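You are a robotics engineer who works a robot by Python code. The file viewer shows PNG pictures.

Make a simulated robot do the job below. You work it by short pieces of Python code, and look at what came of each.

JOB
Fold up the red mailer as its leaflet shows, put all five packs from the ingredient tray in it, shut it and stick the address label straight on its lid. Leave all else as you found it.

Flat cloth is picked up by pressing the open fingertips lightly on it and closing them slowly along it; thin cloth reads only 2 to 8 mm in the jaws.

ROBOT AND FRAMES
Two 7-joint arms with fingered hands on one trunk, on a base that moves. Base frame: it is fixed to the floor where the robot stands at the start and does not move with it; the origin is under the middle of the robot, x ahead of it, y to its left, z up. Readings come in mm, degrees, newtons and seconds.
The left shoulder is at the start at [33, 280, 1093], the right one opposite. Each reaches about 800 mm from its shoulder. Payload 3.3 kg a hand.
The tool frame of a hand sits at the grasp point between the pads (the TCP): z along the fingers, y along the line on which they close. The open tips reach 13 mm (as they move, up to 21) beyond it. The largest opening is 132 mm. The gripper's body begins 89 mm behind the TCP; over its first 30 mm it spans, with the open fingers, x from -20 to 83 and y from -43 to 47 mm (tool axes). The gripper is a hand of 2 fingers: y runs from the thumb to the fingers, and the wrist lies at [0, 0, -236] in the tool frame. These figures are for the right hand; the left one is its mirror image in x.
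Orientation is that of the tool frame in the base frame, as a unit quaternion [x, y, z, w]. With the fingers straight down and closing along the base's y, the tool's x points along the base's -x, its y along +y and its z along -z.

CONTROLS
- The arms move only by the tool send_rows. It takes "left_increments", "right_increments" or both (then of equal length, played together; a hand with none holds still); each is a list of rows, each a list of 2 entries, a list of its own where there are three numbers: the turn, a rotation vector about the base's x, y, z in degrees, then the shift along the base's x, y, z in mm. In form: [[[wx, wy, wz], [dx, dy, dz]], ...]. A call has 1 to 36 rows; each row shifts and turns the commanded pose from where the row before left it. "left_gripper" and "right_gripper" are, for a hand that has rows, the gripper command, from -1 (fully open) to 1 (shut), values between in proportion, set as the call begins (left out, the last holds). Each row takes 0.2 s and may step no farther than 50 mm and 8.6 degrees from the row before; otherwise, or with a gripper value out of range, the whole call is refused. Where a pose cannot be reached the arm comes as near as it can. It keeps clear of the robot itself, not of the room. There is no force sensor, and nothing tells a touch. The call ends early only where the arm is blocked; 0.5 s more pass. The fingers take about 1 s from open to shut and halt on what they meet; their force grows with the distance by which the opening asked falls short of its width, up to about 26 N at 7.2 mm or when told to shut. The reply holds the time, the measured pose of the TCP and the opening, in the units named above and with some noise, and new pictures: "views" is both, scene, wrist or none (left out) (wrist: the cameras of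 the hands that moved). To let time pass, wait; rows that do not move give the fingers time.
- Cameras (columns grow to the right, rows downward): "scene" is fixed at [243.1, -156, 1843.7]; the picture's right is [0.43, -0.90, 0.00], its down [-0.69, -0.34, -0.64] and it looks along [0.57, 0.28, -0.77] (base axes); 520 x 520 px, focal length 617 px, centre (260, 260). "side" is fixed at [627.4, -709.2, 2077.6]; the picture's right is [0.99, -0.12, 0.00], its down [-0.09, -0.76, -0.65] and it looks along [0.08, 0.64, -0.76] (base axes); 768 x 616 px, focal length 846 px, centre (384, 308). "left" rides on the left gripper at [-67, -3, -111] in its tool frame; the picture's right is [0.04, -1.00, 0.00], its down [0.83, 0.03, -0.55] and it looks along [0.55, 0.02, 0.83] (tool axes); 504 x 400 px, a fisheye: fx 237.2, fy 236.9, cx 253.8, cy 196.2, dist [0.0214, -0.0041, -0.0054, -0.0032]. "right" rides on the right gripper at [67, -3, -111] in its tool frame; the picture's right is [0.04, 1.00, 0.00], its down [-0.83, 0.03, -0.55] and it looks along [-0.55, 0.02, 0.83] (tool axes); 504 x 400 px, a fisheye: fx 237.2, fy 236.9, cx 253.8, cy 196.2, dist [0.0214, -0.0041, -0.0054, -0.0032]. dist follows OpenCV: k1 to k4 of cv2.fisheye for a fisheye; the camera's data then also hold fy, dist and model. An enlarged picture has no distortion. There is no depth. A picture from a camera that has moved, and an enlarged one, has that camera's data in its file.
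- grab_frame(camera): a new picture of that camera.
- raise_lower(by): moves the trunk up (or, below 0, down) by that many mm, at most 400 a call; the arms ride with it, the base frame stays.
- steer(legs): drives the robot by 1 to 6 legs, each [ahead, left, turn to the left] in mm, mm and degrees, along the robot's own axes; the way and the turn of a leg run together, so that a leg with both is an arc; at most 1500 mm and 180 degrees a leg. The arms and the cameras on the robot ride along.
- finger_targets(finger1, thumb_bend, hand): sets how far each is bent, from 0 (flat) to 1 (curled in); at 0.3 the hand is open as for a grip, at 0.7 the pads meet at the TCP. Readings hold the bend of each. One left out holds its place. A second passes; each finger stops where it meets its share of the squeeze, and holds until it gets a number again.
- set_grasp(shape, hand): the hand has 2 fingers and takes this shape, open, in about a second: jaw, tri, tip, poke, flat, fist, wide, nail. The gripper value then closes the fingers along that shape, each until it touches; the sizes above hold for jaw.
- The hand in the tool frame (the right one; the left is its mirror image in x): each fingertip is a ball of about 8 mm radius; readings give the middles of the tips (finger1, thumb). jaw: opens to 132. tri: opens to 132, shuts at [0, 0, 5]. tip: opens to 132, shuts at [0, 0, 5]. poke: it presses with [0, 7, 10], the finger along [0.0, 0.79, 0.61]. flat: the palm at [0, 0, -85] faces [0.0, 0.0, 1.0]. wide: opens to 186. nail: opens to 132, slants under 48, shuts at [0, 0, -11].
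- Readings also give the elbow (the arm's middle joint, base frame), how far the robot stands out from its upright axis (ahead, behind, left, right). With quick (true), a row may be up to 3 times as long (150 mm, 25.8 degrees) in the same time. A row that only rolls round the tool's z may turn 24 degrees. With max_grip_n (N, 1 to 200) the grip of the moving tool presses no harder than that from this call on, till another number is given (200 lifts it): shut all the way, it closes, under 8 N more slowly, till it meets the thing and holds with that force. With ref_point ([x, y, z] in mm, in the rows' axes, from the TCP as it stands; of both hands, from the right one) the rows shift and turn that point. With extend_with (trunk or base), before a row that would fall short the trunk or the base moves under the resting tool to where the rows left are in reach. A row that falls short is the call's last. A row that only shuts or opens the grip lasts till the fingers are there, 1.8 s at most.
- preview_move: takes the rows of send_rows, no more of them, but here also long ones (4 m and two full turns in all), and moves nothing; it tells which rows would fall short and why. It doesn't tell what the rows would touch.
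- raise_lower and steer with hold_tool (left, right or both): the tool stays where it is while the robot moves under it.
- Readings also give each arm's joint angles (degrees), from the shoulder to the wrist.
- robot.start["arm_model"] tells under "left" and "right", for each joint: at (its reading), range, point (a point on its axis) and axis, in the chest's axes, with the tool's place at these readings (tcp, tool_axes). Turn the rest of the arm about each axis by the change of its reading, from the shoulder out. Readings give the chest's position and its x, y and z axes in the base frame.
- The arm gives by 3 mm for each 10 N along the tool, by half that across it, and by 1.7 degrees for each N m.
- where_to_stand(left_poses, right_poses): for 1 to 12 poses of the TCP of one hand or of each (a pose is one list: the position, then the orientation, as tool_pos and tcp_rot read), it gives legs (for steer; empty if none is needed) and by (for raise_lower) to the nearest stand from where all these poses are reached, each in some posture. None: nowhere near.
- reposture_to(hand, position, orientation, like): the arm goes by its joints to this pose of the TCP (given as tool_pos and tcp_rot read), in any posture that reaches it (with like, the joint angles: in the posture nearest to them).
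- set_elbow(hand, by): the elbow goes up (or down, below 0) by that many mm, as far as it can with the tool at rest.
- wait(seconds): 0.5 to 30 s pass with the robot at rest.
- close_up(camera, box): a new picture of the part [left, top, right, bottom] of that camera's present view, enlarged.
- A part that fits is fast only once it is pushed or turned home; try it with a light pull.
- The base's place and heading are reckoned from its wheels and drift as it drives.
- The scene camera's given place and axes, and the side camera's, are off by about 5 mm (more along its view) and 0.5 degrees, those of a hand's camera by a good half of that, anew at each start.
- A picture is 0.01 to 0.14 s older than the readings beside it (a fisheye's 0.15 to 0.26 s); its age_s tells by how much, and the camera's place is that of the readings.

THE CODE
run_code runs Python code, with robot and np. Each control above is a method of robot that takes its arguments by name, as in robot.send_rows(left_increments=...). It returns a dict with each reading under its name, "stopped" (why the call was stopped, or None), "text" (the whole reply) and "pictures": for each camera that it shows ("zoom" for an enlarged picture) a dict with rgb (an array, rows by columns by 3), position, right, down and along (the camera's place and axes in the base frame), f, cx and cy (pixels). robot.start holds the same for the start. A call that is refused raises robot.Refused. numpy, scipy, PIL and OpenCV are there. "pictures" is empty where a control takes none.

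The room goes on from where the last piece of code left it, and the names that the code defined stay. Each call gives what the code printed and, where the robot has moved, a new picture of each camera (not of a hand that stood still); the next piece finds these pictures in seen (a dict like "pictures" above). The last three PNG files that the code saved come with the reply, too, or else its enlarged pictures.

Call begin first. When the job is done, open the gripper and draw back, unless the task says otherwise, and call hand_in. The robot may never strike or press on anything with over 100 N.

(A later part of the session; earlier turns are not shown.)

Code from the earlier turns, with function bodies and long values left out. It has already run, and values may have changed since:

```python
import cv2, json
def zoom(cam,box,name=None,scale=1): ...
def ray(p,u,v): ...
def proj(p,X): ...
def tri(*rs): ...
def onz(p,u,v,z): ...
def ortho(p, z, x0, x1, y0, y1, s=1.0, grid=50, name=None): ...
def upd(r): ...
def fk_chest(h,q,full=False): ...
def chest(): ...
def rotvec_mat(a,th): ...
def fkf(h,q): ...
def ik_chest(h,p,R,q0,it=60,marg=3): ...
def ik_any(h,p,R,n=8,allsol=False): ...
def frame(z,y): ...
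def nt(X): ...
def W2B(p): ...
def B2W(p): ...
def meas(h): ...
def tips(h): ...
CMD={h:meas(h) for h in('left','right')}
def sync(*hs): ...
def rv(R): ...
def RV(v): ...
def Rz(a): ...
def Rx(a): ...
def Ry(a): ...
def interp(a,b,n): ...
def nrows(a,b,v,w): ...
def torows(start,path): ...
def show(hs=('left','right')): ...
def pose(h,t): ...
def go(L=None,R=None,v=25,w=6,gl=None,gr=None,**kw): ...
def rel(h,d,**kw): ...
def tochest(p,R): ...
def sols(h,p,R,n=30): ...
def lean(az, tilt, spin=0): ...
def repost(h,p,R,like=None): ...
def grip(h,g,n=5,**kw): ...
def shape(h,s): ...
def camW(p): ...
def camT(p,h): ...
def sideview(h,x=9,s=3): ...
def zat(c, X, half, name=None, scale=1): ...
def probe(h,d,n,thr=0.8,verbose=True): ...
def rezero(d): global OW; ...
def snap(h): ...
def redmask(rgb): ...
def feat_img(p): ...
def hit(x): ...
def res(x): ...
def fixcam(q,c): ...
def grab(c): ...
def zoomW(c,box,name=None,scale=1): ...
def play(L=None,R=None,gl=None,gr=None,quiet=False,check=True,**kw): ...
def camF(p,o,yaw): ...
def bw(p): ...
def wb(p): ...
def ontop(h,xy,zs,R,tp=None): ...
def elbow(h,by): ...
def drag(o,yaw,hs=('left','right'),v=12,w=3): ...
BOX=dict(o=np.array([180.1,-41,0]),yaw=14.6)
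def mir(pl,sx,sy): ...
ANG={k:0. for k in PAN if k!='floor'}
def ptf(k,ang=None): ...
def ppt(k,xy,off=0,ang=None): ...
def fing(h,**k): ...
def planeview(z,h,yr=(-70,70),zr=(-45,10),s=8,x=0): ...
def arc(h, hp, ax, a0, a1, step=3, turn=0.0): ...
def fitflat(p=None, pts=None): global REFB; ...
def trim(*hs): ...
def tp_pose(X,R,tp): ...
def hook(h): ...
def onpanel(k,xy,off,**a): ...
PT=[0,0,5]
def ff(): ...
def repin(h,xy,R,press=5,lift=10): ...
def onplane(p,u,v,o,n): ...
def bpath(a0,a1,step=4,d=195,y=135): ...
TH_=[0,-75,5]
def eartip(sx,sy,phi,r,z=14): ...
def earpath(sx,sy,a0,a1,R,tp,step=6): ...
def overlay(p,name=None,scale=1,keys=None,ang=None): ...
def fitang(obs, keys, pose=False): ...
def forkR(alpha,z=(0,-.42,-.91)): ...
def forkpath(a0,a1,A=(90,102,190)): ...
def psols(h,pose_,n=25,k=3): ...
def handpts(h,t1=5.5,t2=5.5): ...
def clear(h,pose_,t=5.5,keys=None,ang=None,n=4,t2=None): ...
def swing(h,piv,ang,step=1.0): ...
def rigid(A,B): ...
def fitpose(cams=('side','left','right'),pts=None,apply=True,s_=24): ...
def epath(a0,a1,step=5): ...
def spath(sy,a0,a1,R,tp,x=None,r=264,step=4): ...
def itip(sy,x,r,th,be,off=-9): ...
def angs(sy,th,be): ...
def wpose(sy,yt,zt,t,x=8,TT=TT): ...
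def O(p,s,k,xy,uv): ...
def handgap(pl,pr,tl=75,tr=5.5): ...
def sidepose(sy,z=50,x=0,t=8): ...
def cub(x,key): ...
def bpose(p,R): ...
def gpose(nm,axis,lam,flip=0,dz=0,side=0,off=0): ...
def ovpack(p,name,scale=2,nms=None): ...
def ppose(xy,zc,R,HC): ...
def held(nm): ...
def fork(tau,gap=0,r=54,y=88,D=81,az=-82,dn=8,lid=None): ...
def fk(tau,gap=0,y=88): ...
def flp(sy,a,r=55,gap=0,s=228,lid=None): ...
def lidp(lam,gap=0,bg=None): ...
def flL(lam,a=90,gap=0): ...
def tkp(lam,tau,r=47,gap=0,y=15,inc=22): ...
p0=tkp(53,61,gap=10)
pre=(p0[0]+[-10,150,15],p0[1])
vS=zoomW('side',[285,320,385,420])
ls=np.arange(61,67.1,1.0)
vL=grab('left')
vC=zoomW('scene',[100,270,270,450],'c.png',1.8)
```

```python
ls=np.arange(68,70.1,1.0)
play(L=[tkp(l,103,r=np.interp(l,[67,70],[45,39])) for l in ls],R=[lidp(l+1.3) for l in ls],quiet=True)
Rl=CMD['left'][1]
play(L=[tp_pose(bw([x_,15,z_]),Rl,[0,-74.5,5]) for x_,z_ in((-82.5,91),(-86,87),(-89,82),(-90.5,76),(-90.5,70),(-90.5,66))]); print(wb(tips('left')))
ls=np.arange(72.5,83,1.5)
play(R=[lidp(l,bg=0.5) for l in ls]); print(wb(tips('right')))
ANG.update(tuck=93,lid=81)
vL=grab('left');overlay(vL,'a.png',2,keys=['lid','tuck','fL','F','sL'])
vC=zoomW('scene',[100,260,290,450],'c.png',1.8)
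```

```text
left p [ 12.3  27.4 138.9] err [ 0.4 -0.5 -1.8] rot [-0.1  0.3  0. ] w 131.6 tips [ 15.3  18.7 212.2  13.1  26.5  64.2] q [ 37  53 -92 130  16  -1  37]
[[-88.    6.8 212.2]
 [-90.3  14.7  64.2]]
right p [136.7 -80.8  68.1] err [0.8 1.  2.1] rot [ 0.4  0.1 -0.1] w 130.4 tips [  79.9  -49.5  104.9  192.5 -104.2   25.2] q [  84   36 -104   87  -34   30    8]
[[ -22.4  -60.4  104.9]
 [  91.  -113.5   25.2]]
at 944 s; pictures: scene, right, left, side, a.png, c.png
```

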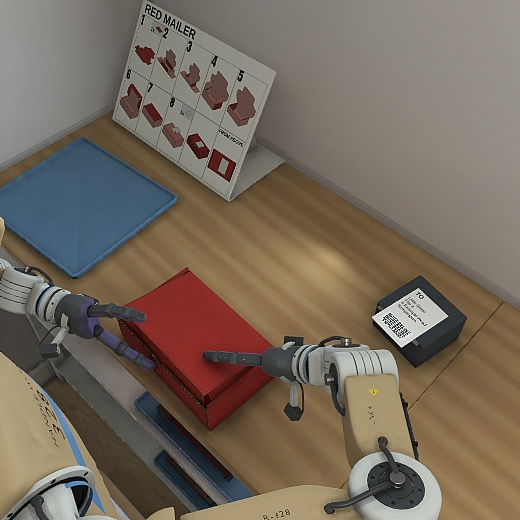

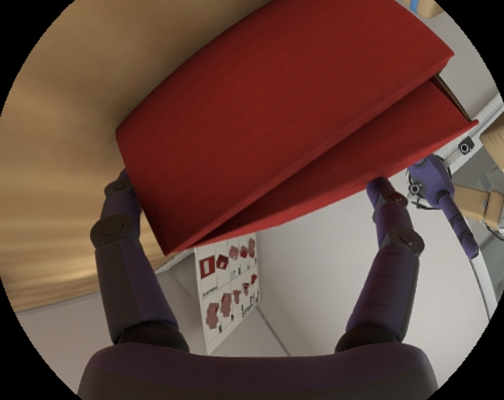

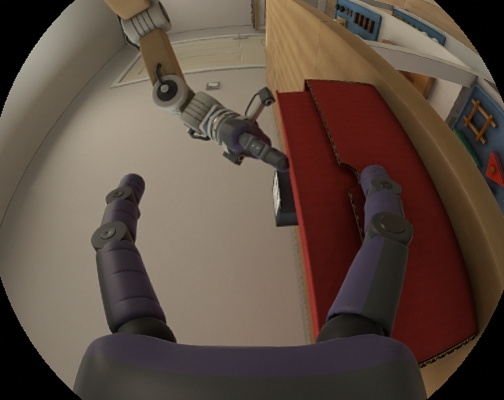

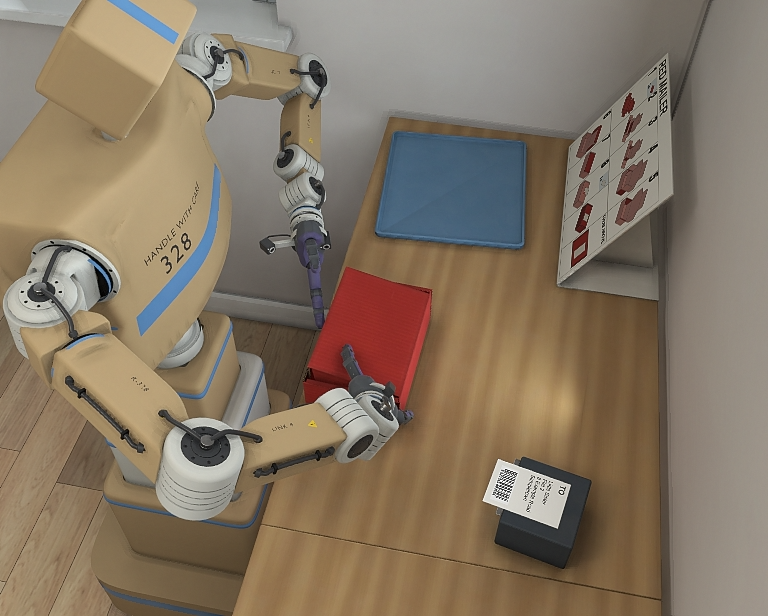

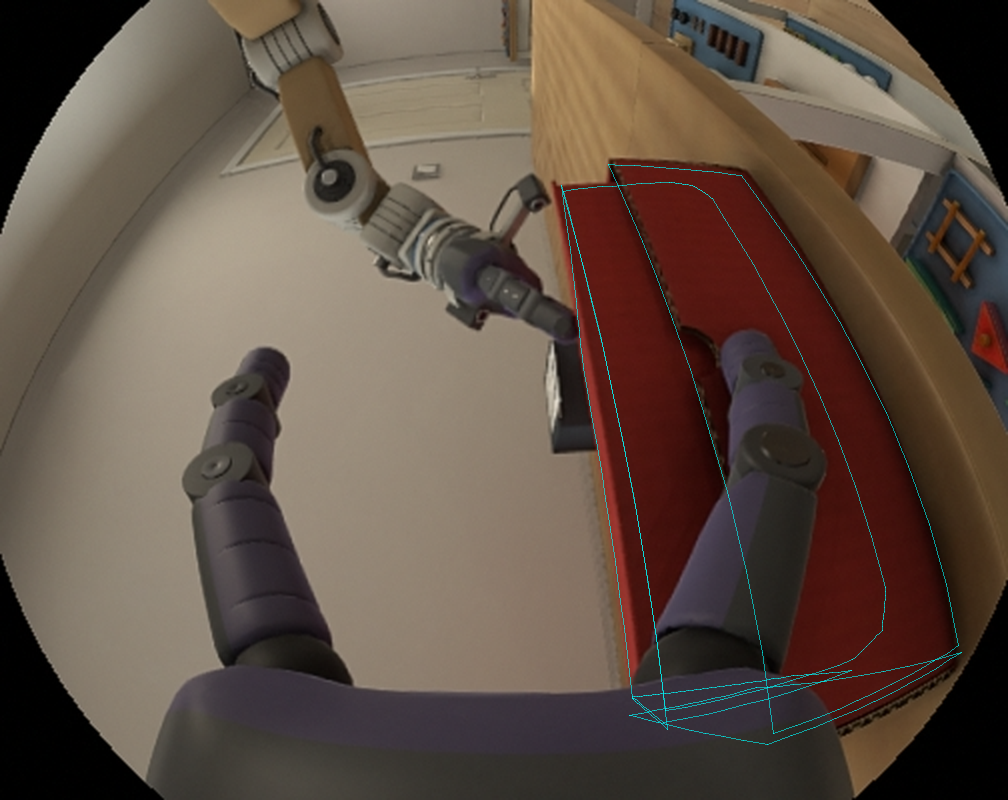

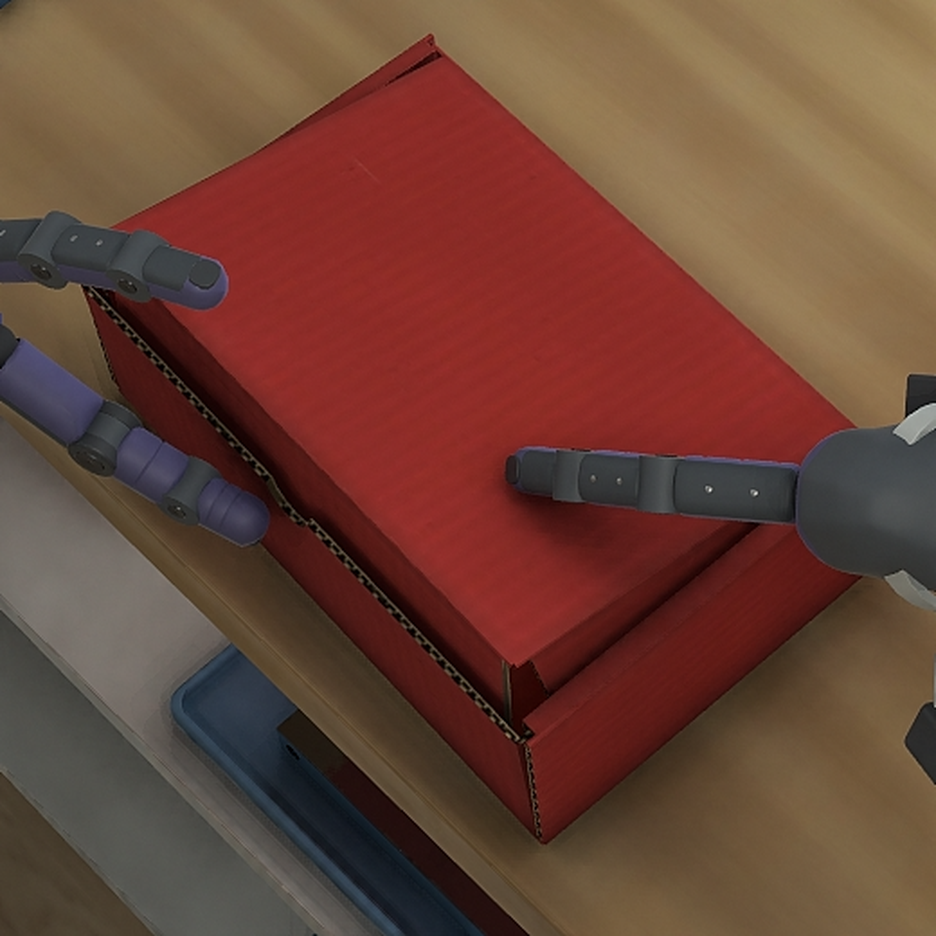

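```python
R0=CMD['right'][1]; A0=CMD['right'][0]+R0@np.array([0,74.3,5])
A1=bw([-22,-61,81.5]); R1=Ry(-9)@R0
pth=[tp_pose(A0+(A1-A0)*k/10,Ry(-9*k/10)@R0,[0,74.3,5]) for k in range(1,11)]
print(wb(pth[-1][0]+pth[-1][1]@TH_),clear('right',pth[-1],75,ang=dict(ANG,lid=90,tuck=88)))
play(R=pth); print(wb(tips('right')))
upd(robot.wait(seconds=1.5))
zoomW('scene',[100,260,290,450],'a.png',1.6)
go(L=CMD['left'][0]+[-15,5,5],v=6,quiet=True)
go(R=CMD['right'][0]+[6,-6,30],v=6)
upd(robot.wait(seconds=2))
ANG.update(tuck=88,lid=90)
vL=grab('left');overlay(vL,'b.png',2,keys=['lid','F','sL'])
vC=zoomW('scene',[100,260,290,450],'c.png',1.6)
```

```text
[ 103.5 -113.3   19.9] [(-5.2, 'lid', 'f1tip'), (10.9, 'sR', 'th1'), (12.6, 'B', 'th1'), (12.6, 'eBR', 'th1')]
right p [145.1 -78.9  53.7] err [ 2.8  1.9 -0.4] rot [ 0.3  0.3 -0.1] w 131.7 tips [  83.4  -47.5   81.2  206.9 -102.6   20. ] q [  82   38 -104   91  -29   22    2]
[[ -19.   -58.4   81.2]
 [ 105.3 -111.7   20. ]]
right p [150.  -86.6  84.2] err [1.6 0.2 0.1] rot [ 0.2  0.  -0.1] w 130.6 tips [  88.4  -55.9  112.3  211.9 -110.3   50.8] q [  86   40 -104   93  -31   23    4]
at 953 s; pictures: scene, right, left, side, a.png, b.png, c.png
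```

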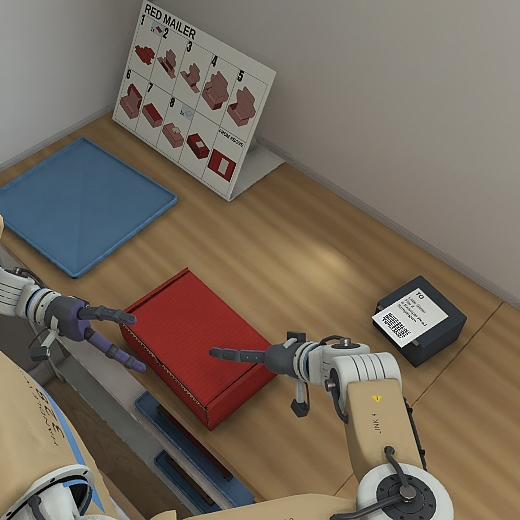

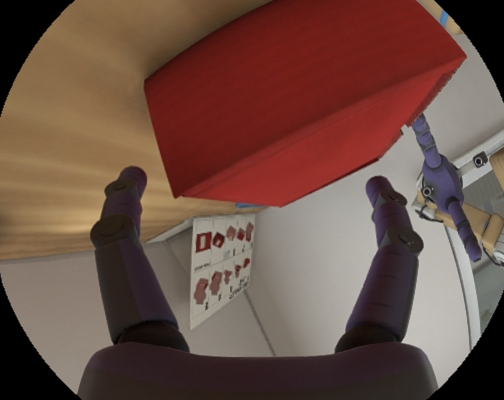

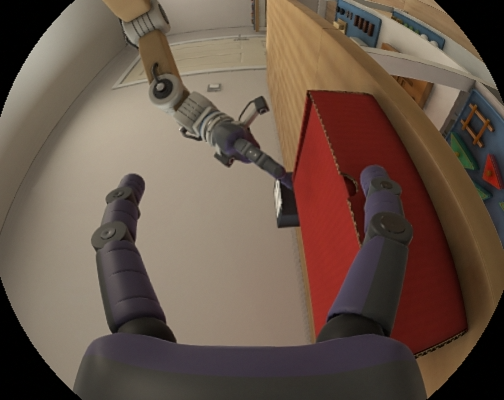

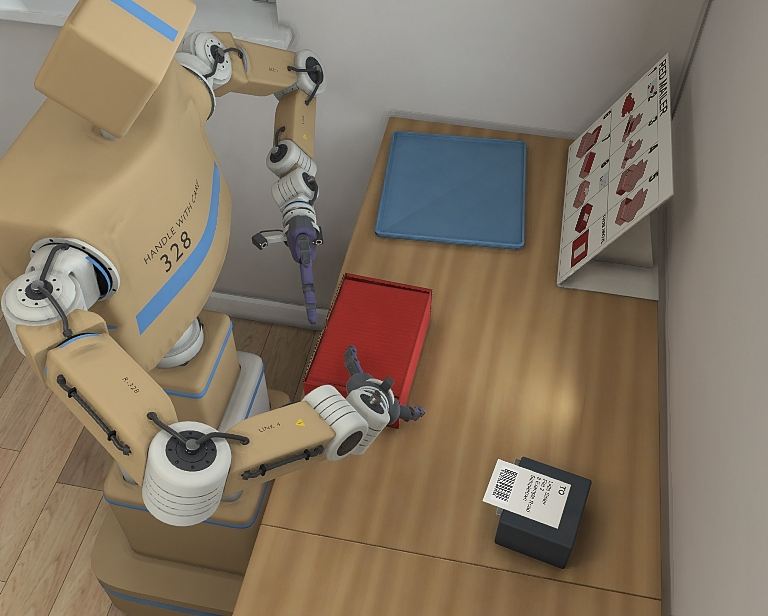

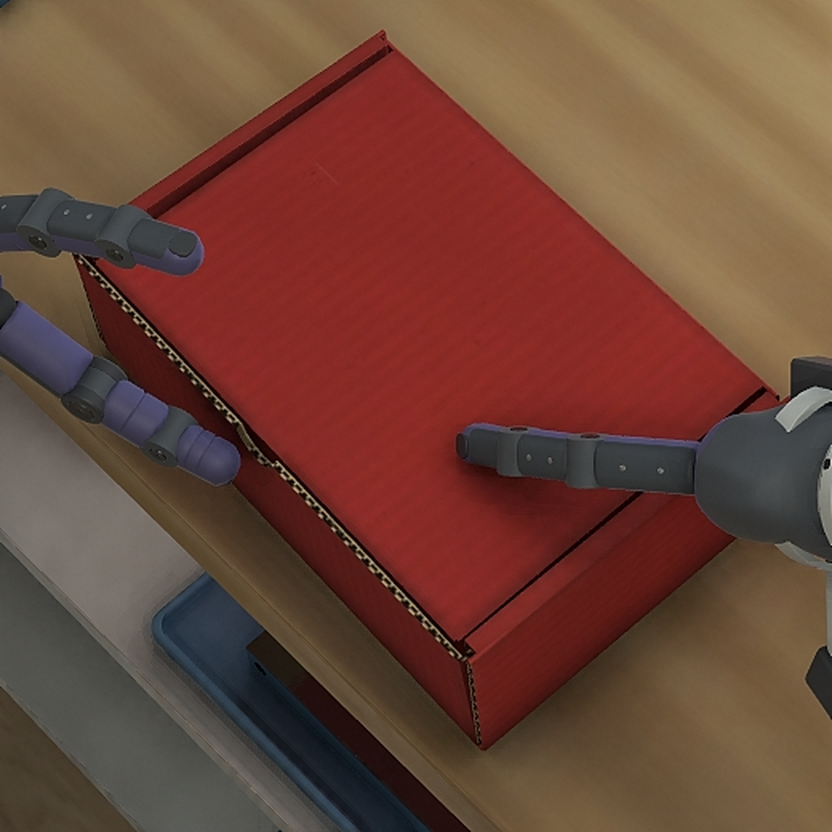

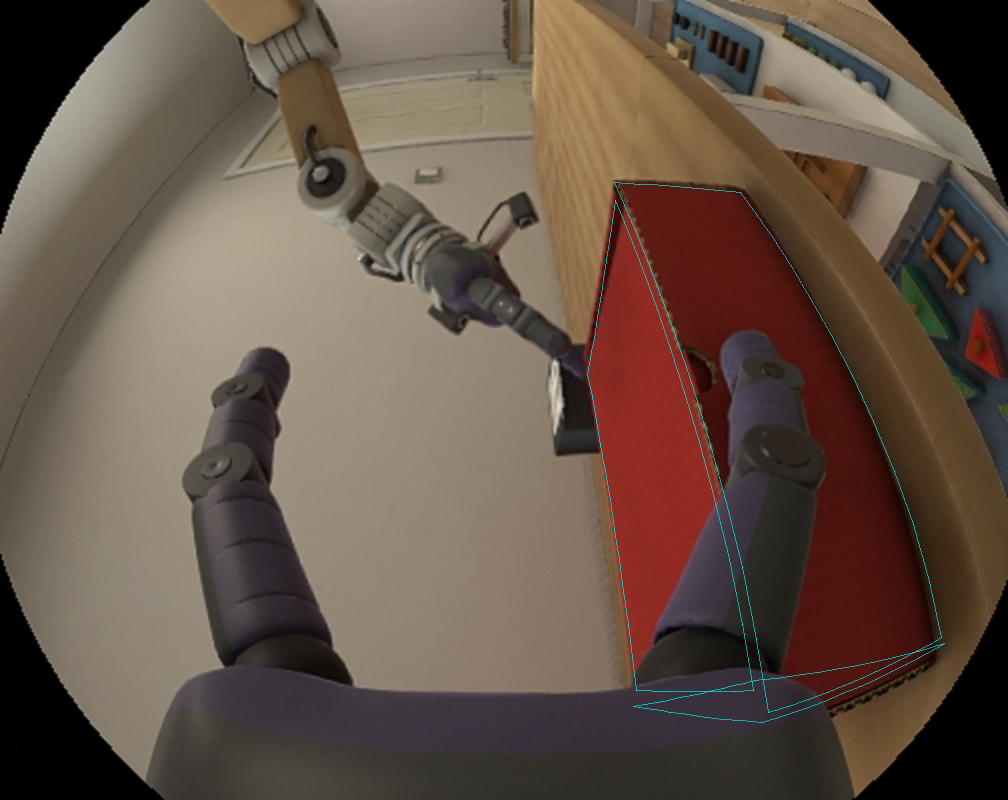

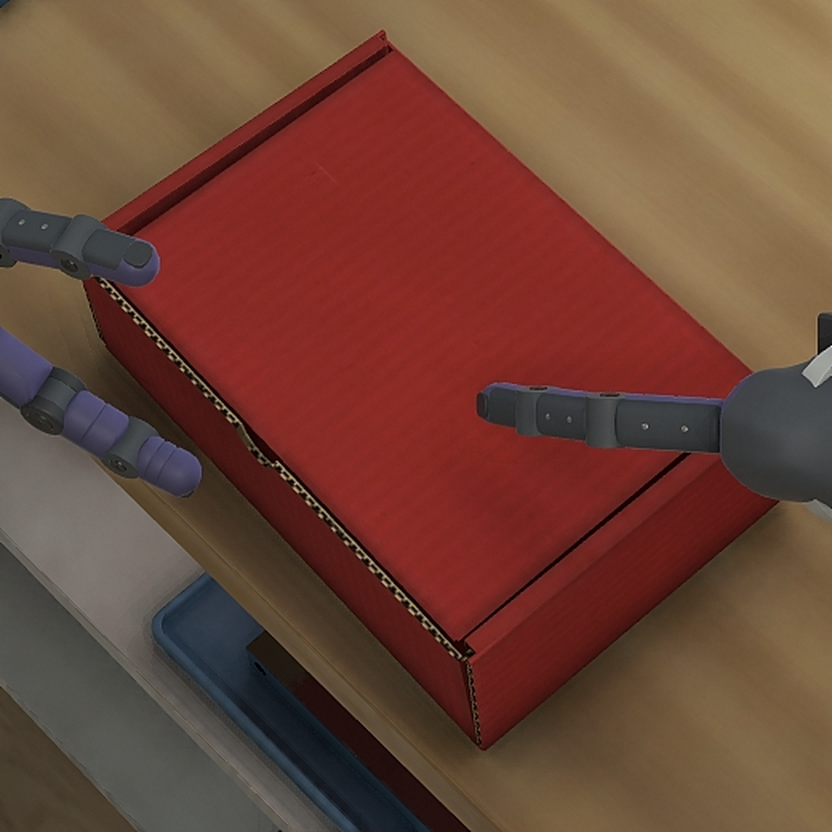

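```python
go(L=CMD['left'][0]+[0,60,60],R=CMD['right'][0]+[0,-40,70],quiet=True)
go(L=(np.array([130,270,190.]),lean(-30,40,180)),R=(np.array([170,-220,190.]),lean(10,35,0)),v=25,w=5)
zoomW('scene',[170,105,260,195],'a.png',2)
zoomW('side',[470,440,610,580],'b.png',1.5)
zat('right',np.array([390,-230,70.]),60,'c.png',2)
```

```text
left p [129.8 266.6 188.7] err [-0.2 -3.4 -1.3] rot [-0.1 -0.2 -0.1] w 131.6 tips [125.2 195.4 208.2 140.4 335.2 161.1] q [106  69 -93 137 -62 -13  66]
right p [ 172.8 -218.9  189. ] err [ 2.8  1.1 -1. ] rot [0.1 0.2 0. ] w 130.6 tips [ 173.6 -144.6  193.1  177.5 -292.1  178. ] q [ 117   40 -105  128  -72  -17   87]
at 958 s; pictures: scene, right, left, side, a.png, b.png, c.png
```

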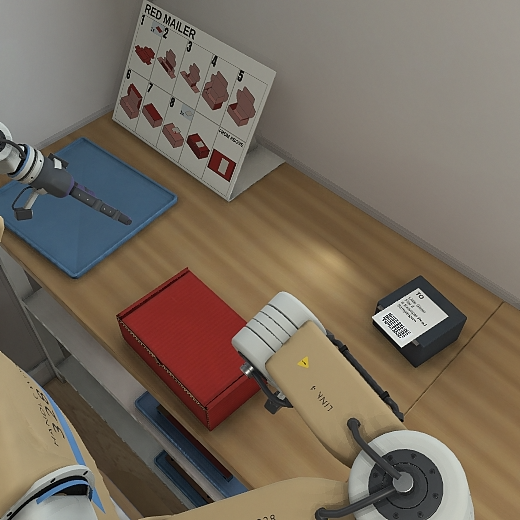

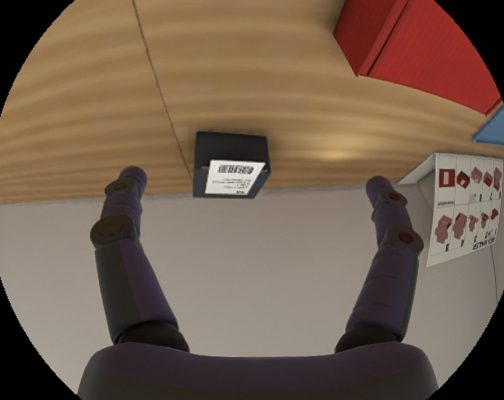

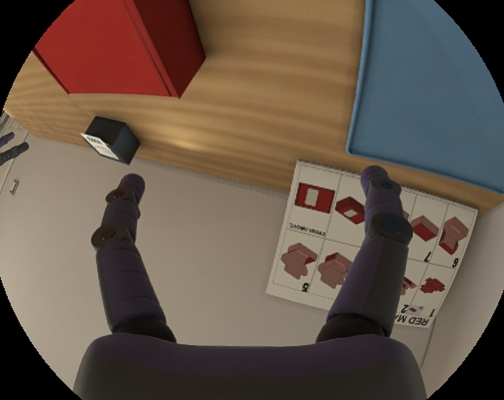

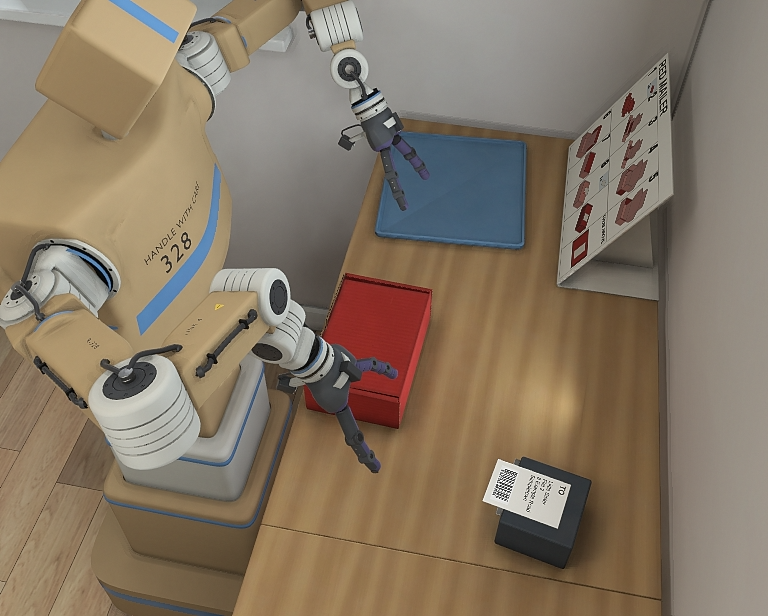

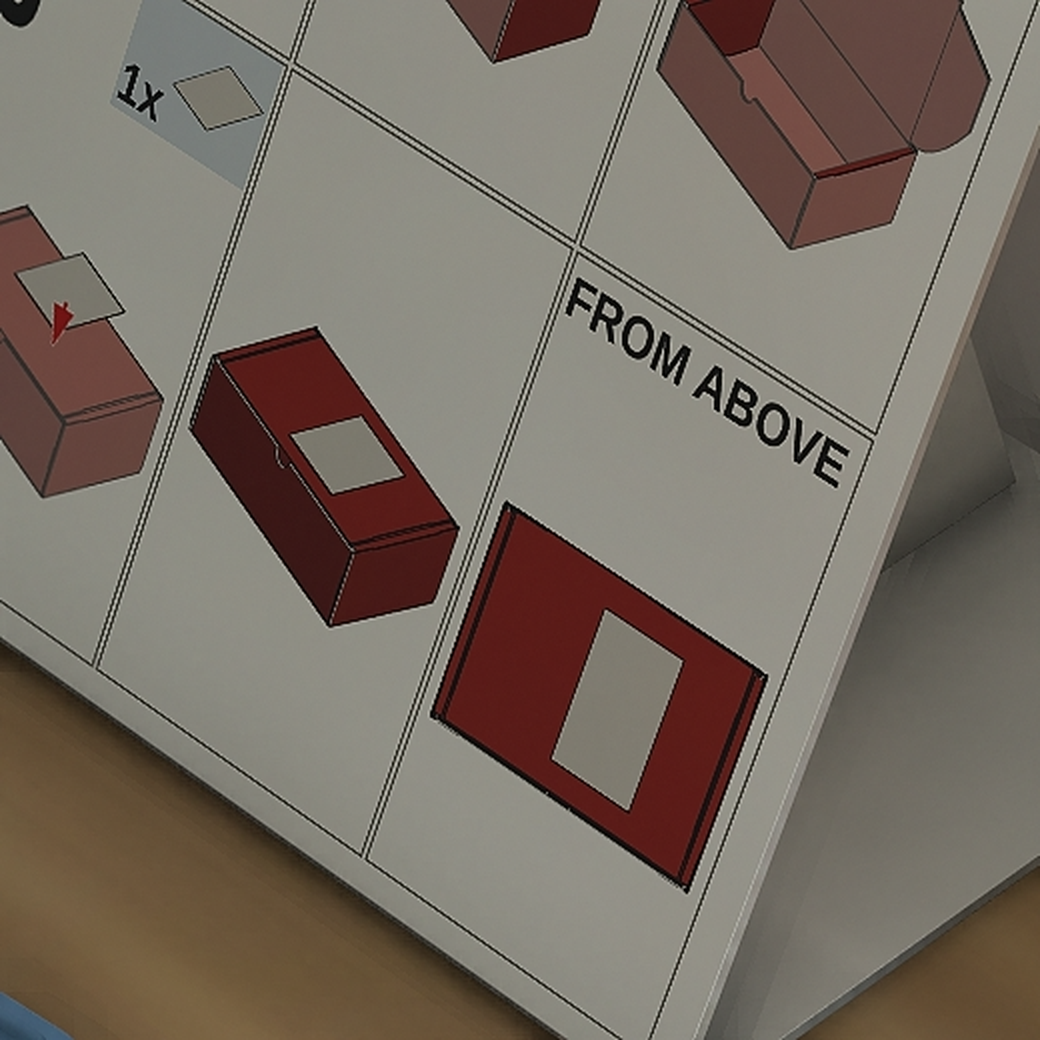

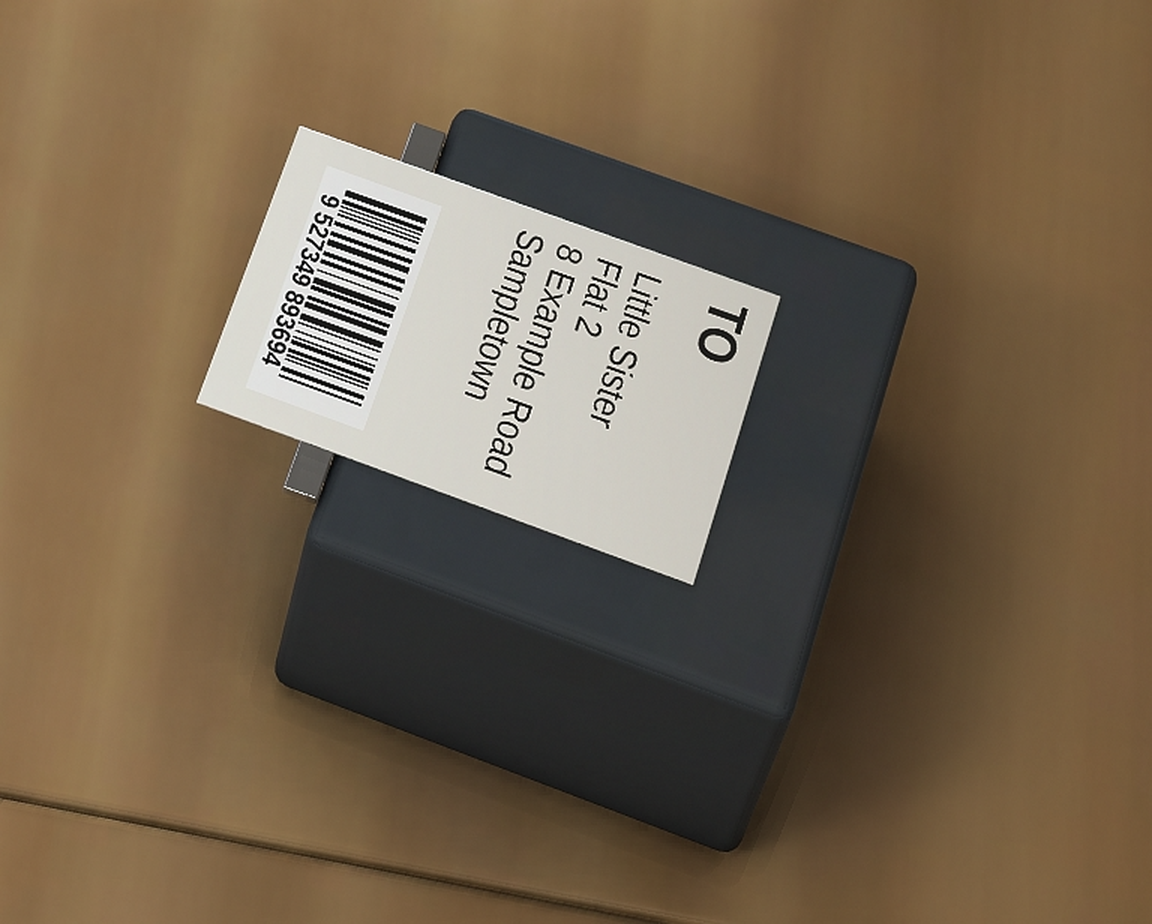

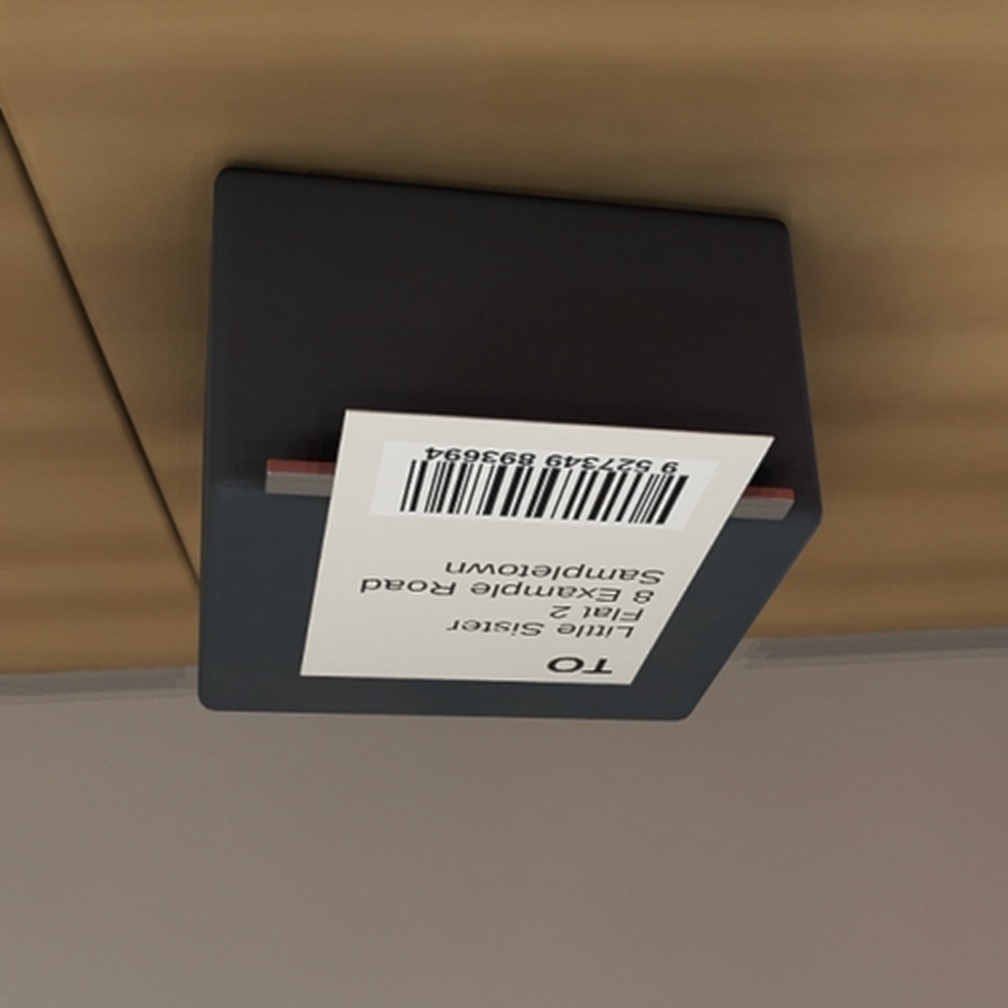

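```python
Hh=cv2.getPerspectiveTransform(np.float32([(507,502),(768,676),(688,891),(431,716)]),np.float32([(82,125.5),(82,-125.5),(-82,-125.5),(-82,125.5)]))
lq=cv2.perspectiveTransform(np.float32([[(606,608),(683,661),(630,814),(551,759)]]),Hh)[0]; print(lq,lq.mean(0))
def sq(sy,gap,z=42,x=0):
    R=Rz(BOX['yaw'])@(lean(62,60,-28) if sy<0 else lean(-62,60,208))
    return tp_pose(bw([x,sy*(134.5+gap),z]),R,PT)
print(clear('right',sq(-1,0)),clear('left',sq(1,0)))
go(L=sq(1,40,110),R=sq(-1,40,110),gl=1,gr=1,v=25,w=5,quiet=True)
go(L=sq(1,12),R=sq(-1,12),v=15)
print(wb(tips('left')),wb(tips('right')))
overlay(grab('left'),'a.png',1.6,keys=['lid','F','sL']);overlay(grab('right'),'b.png',1.6,keys=['lid','F','sR'])
```

```text
[[ 57.6  18.2]
 [ 56.7 -56.3]
 [-58.9 -58.8]
 [-58.   18.4]] [ -0.7 -19.6]
[(-0.5, 'sR', 'f10'), (5.1, 'eBR', 'f10'), (5.5, 'iR', 'f10'), (5.9, 'eFR', 'f10')] [(-0.5, 'sL', 'f10'), (5.1, 'eBL', 'f10'), (5.5, 'iL', 'f10'), (5.9, 'eFL', 'f10')]
left p [103.6 160.8  47.7] err [ 0.3 -0.1  3.2] rot [ 0.4 -0.3  0. ] w 44.0 tips [108.1 151.3  52.9  95.6 176.1   6.6] q [  67   64 -107  117   -2   -1   59]
right p [  99.4 -137.9   41.8] err [ 0.4  1.8 -2.7] rot [-0.4 -0.1  0.1] w 0.2 tips [ 103.2 -130.4   44.7   99.5 -138.4   31.4] q [  66   62 -110  119    2   -6   60]
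[[  2.9 140.8  52.9]
 [-10.  165.4   6.6]] [[   2.1 -140.9   44.7]
 [  -1.6 -149.    31.4]]
at 963 s; pictures: scene, right, left, side, a.png, b.png
```

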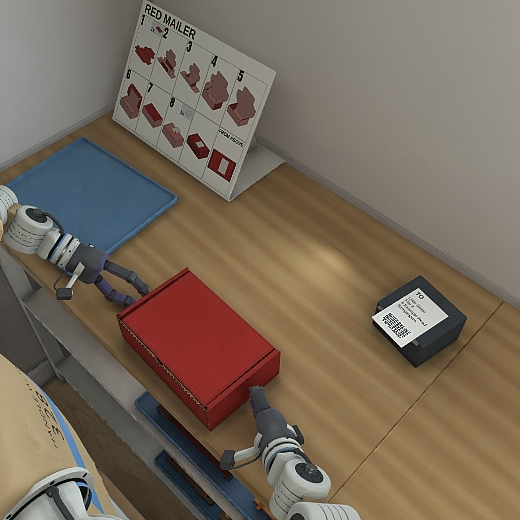

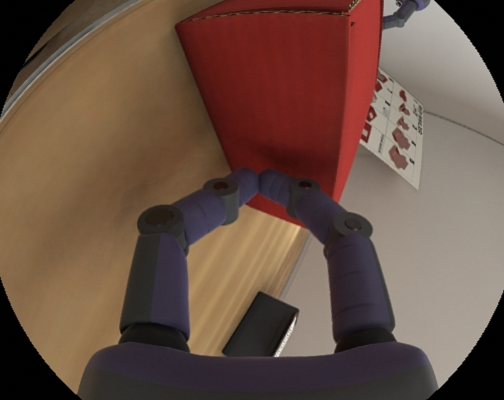

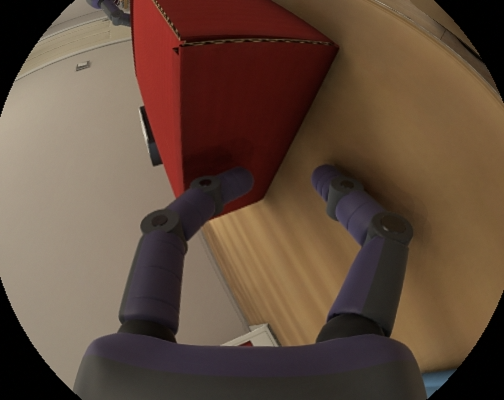

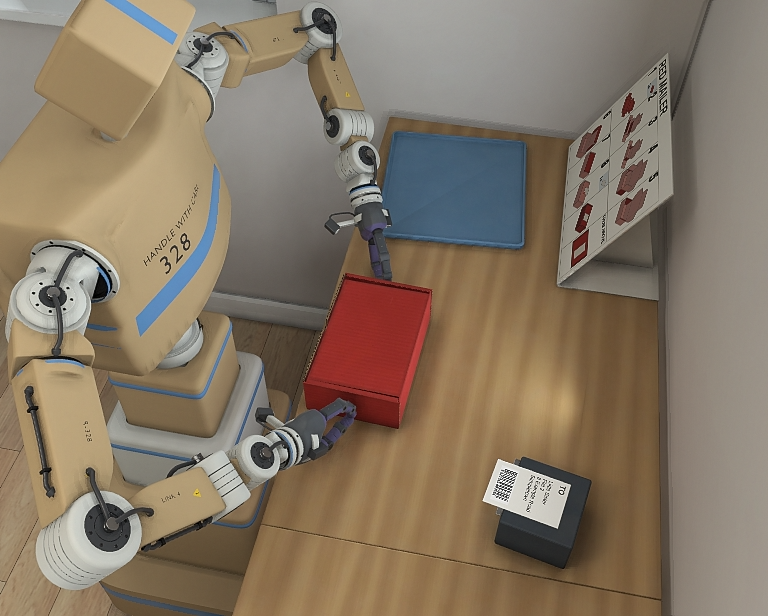

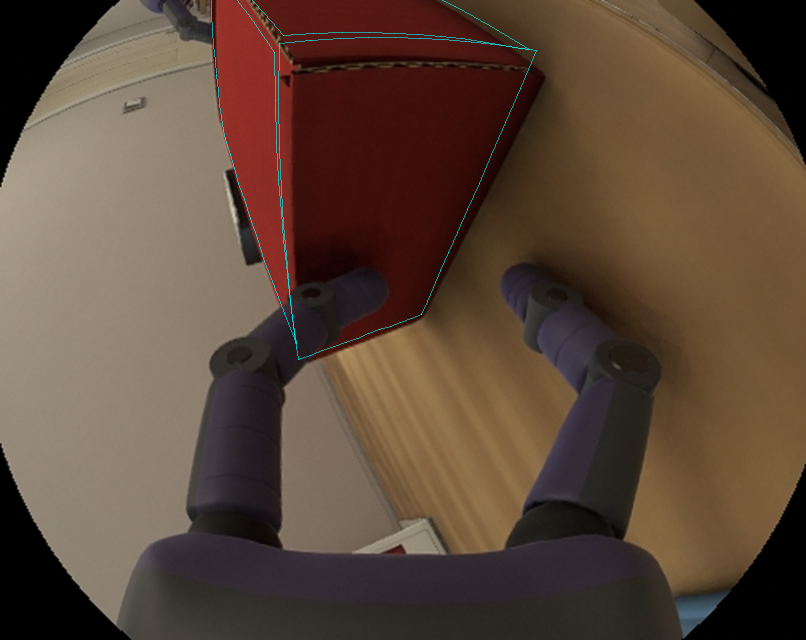

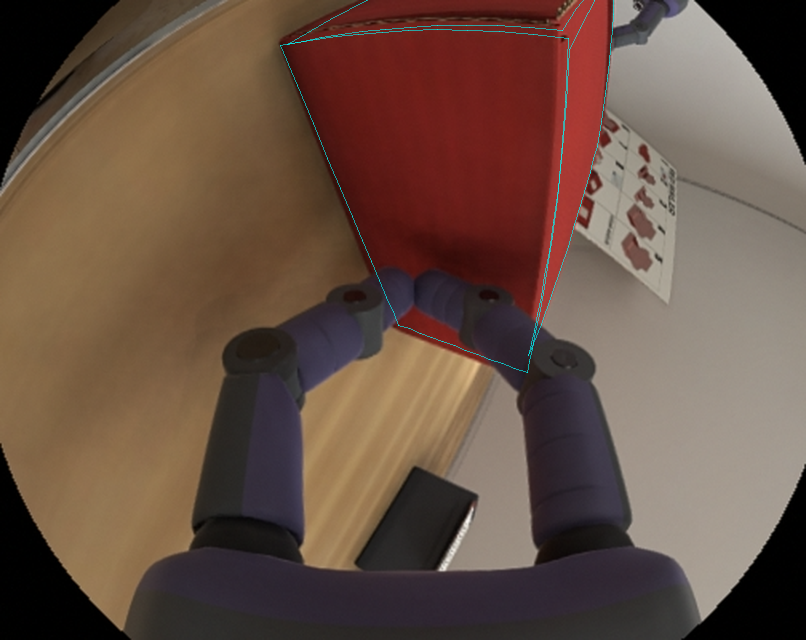

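```python
go(L=sq(1,14,58),v=8,quiet=True)
grip('left',0.9,3,quiet=True); grip('left',1,8,max_grip_n=200)
go(L=sq(1,10,44),R=sq(-1,10,44),v=8)
print(wb(tips('left')),wb(tips('right')))
overlay(grab('left'),'a.png',1.6,keys=['lid','F','sL'])
overlay(zoomW('scene',[100,250,300,450]),'b.png',1.6,keys=['lid','F','sR','sL'])
```

```text
left p [101.1 160.8  58.8] err [-2.3 -2.1 -1.7] rot [-0.1 -0.   0.2] w 0.3 tips [103.4 155.6  60.8 102.  160.   51.9] q [  68   66 -106  119   -4   -1   61]
left p [102.2 157.1  44.5] err [-1.1 -1.9 -2. ] rot [-0.  -0.1  0.1] w 0.3 tips [104.5 151.9  46.5 103.2 156.3  37.6] q [  65   64 -106  117   -2   -1   59]
right p [  99.3 -138.6   45.9] err [ 0.3 -0.9 -0.6] rot [-0.4 -0.1  0.1] w 0.2 tips [ 102.6 -132.4   47.9  100.1 -137.8   39.5] q [  68   62 -111  120    2   -7   60]
[[ -0.7 141.3  46.5]
 [ -2.1 145.7  37.6]] [[   1.5 -143.    47.9]
 [  -1.  -148.4   39.5]]
at 970 s; pictures: scene, right, left, side, a.png, b.png
```

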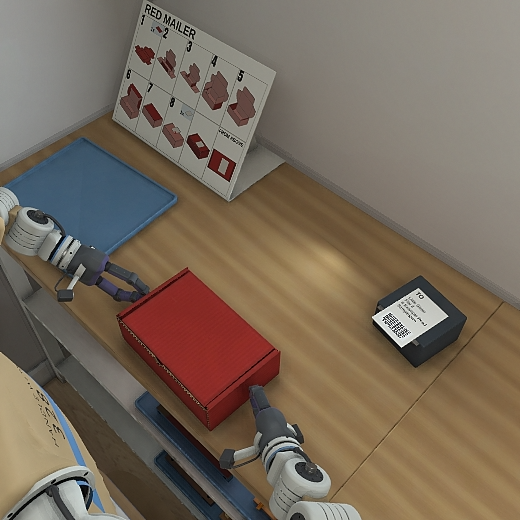

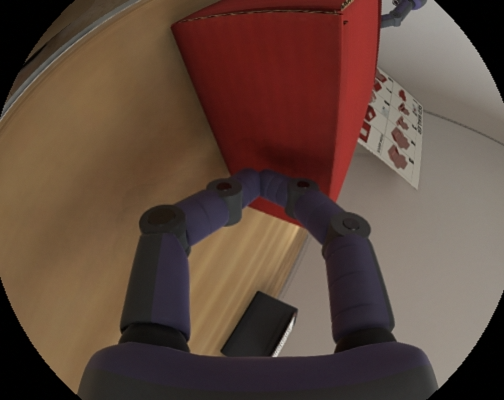

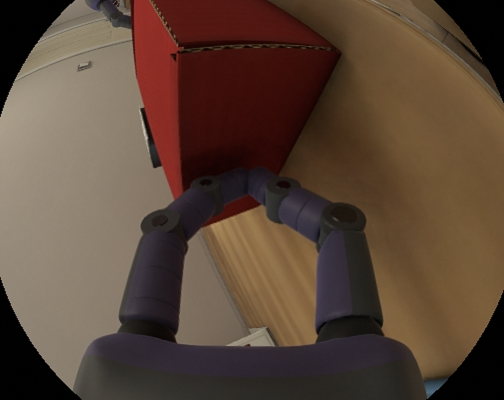

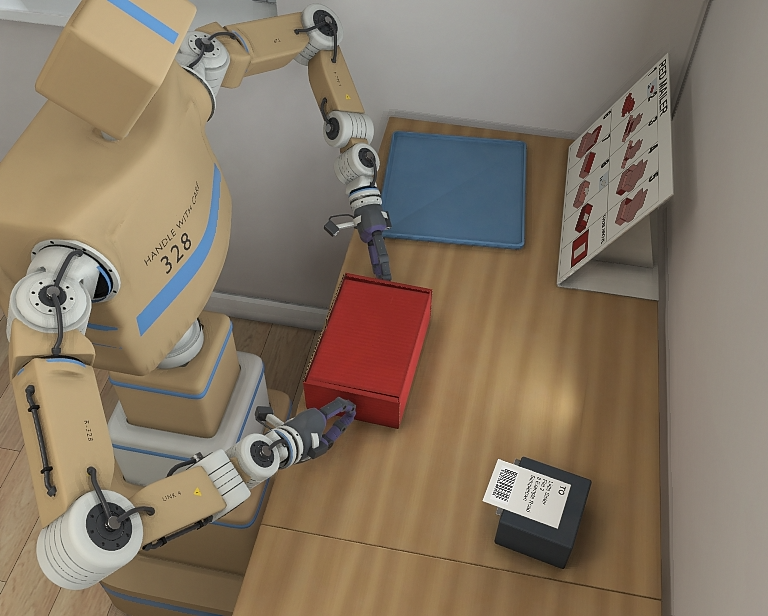

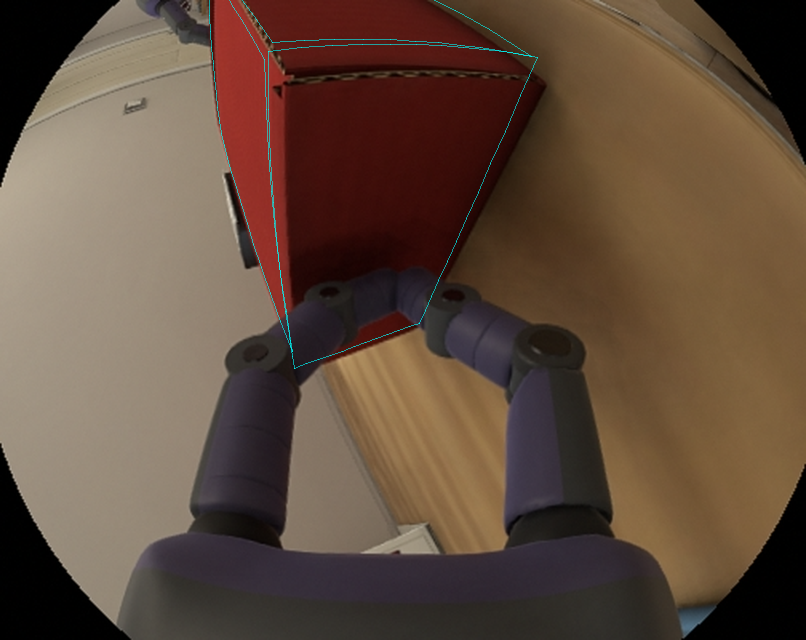

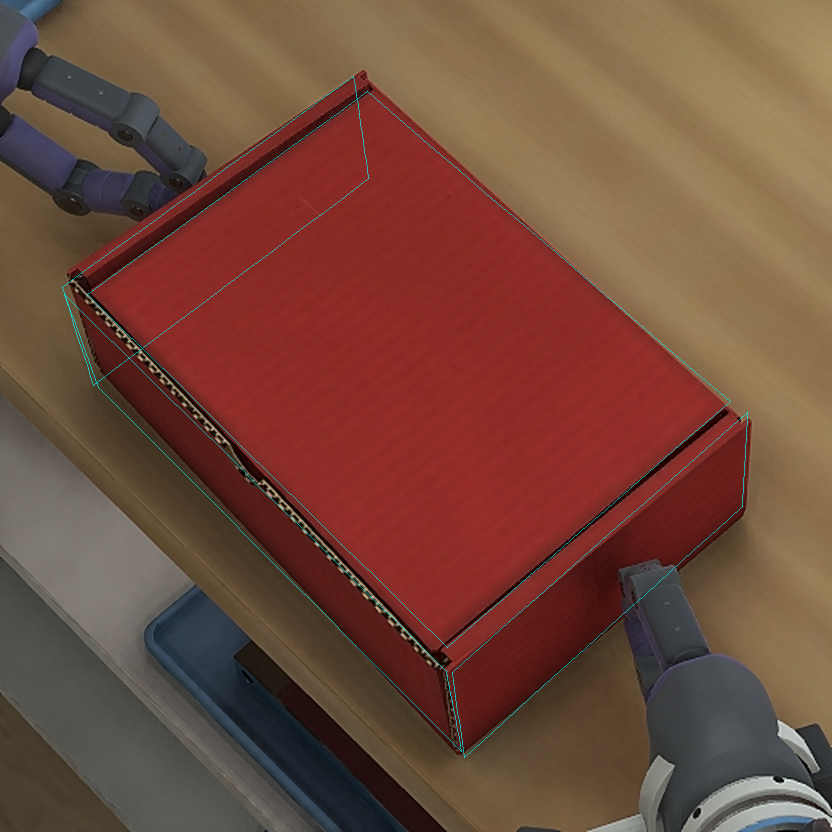

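```python
BOX['o']=np.array([104.5,11.5,0.]); BOX['yaw']=-2.0
go(L=CMD['left'][0]+[3,-8.5,0],R=CMD['right'][0]+[0,12.5,0],v=3); print(wb(tips('left')),wb(tips('right')))
drag([135,13],-1.5,v=5,w=1)
zoomW('scene',[100,220,330,450],'a.png',1.4)
```

```text
left p [105.3 150.3  45. ] err [-1.  -0.1 -1.5] rot [ 0.2 -0.1  0.4] w 0.3 tips [107.6 144.9  46.4 106.2 149.6  38.1] q [  65   62 -106  117   -2   -2   60]
right p [  99.2 -129.    45.9] err [ 0.1 -3.8 -0.6] rot [-0.3 -0.1 -0.2] w 0.2 tips [ 102.6 -123.5   47.8   99.9 -128.1   38.7] q [  67   60 -111  120    2   -9   60]
[[ -1.5 133.4  46.4]
 [ -3.1 138.   38.1]] [[   2.8 -135.    47.8]
 [   0.3 -139.7   38.7]]
left p [133.8 152.5  43.6] err [-1.8  0.6 -2.9] rot [ 0.2 -0.   0.2] w 0.3 tips [136.2 147.1  45.  134.8 151.8  36.7] q [  67   60 -104  111   -4    1   62]
right p [ 133.1 -126.5   45.4] err [ 2.4 -2.7 -1.1] rot [-0.1  0.1 -0.4] w 0.2 tips [ 136.4 -121.    47.3  133.8 -125.6   38.2] q [  69   57 -108  113   -1   -4   64]
at 973 s; pictures: scene, right, left, side, a.png
```

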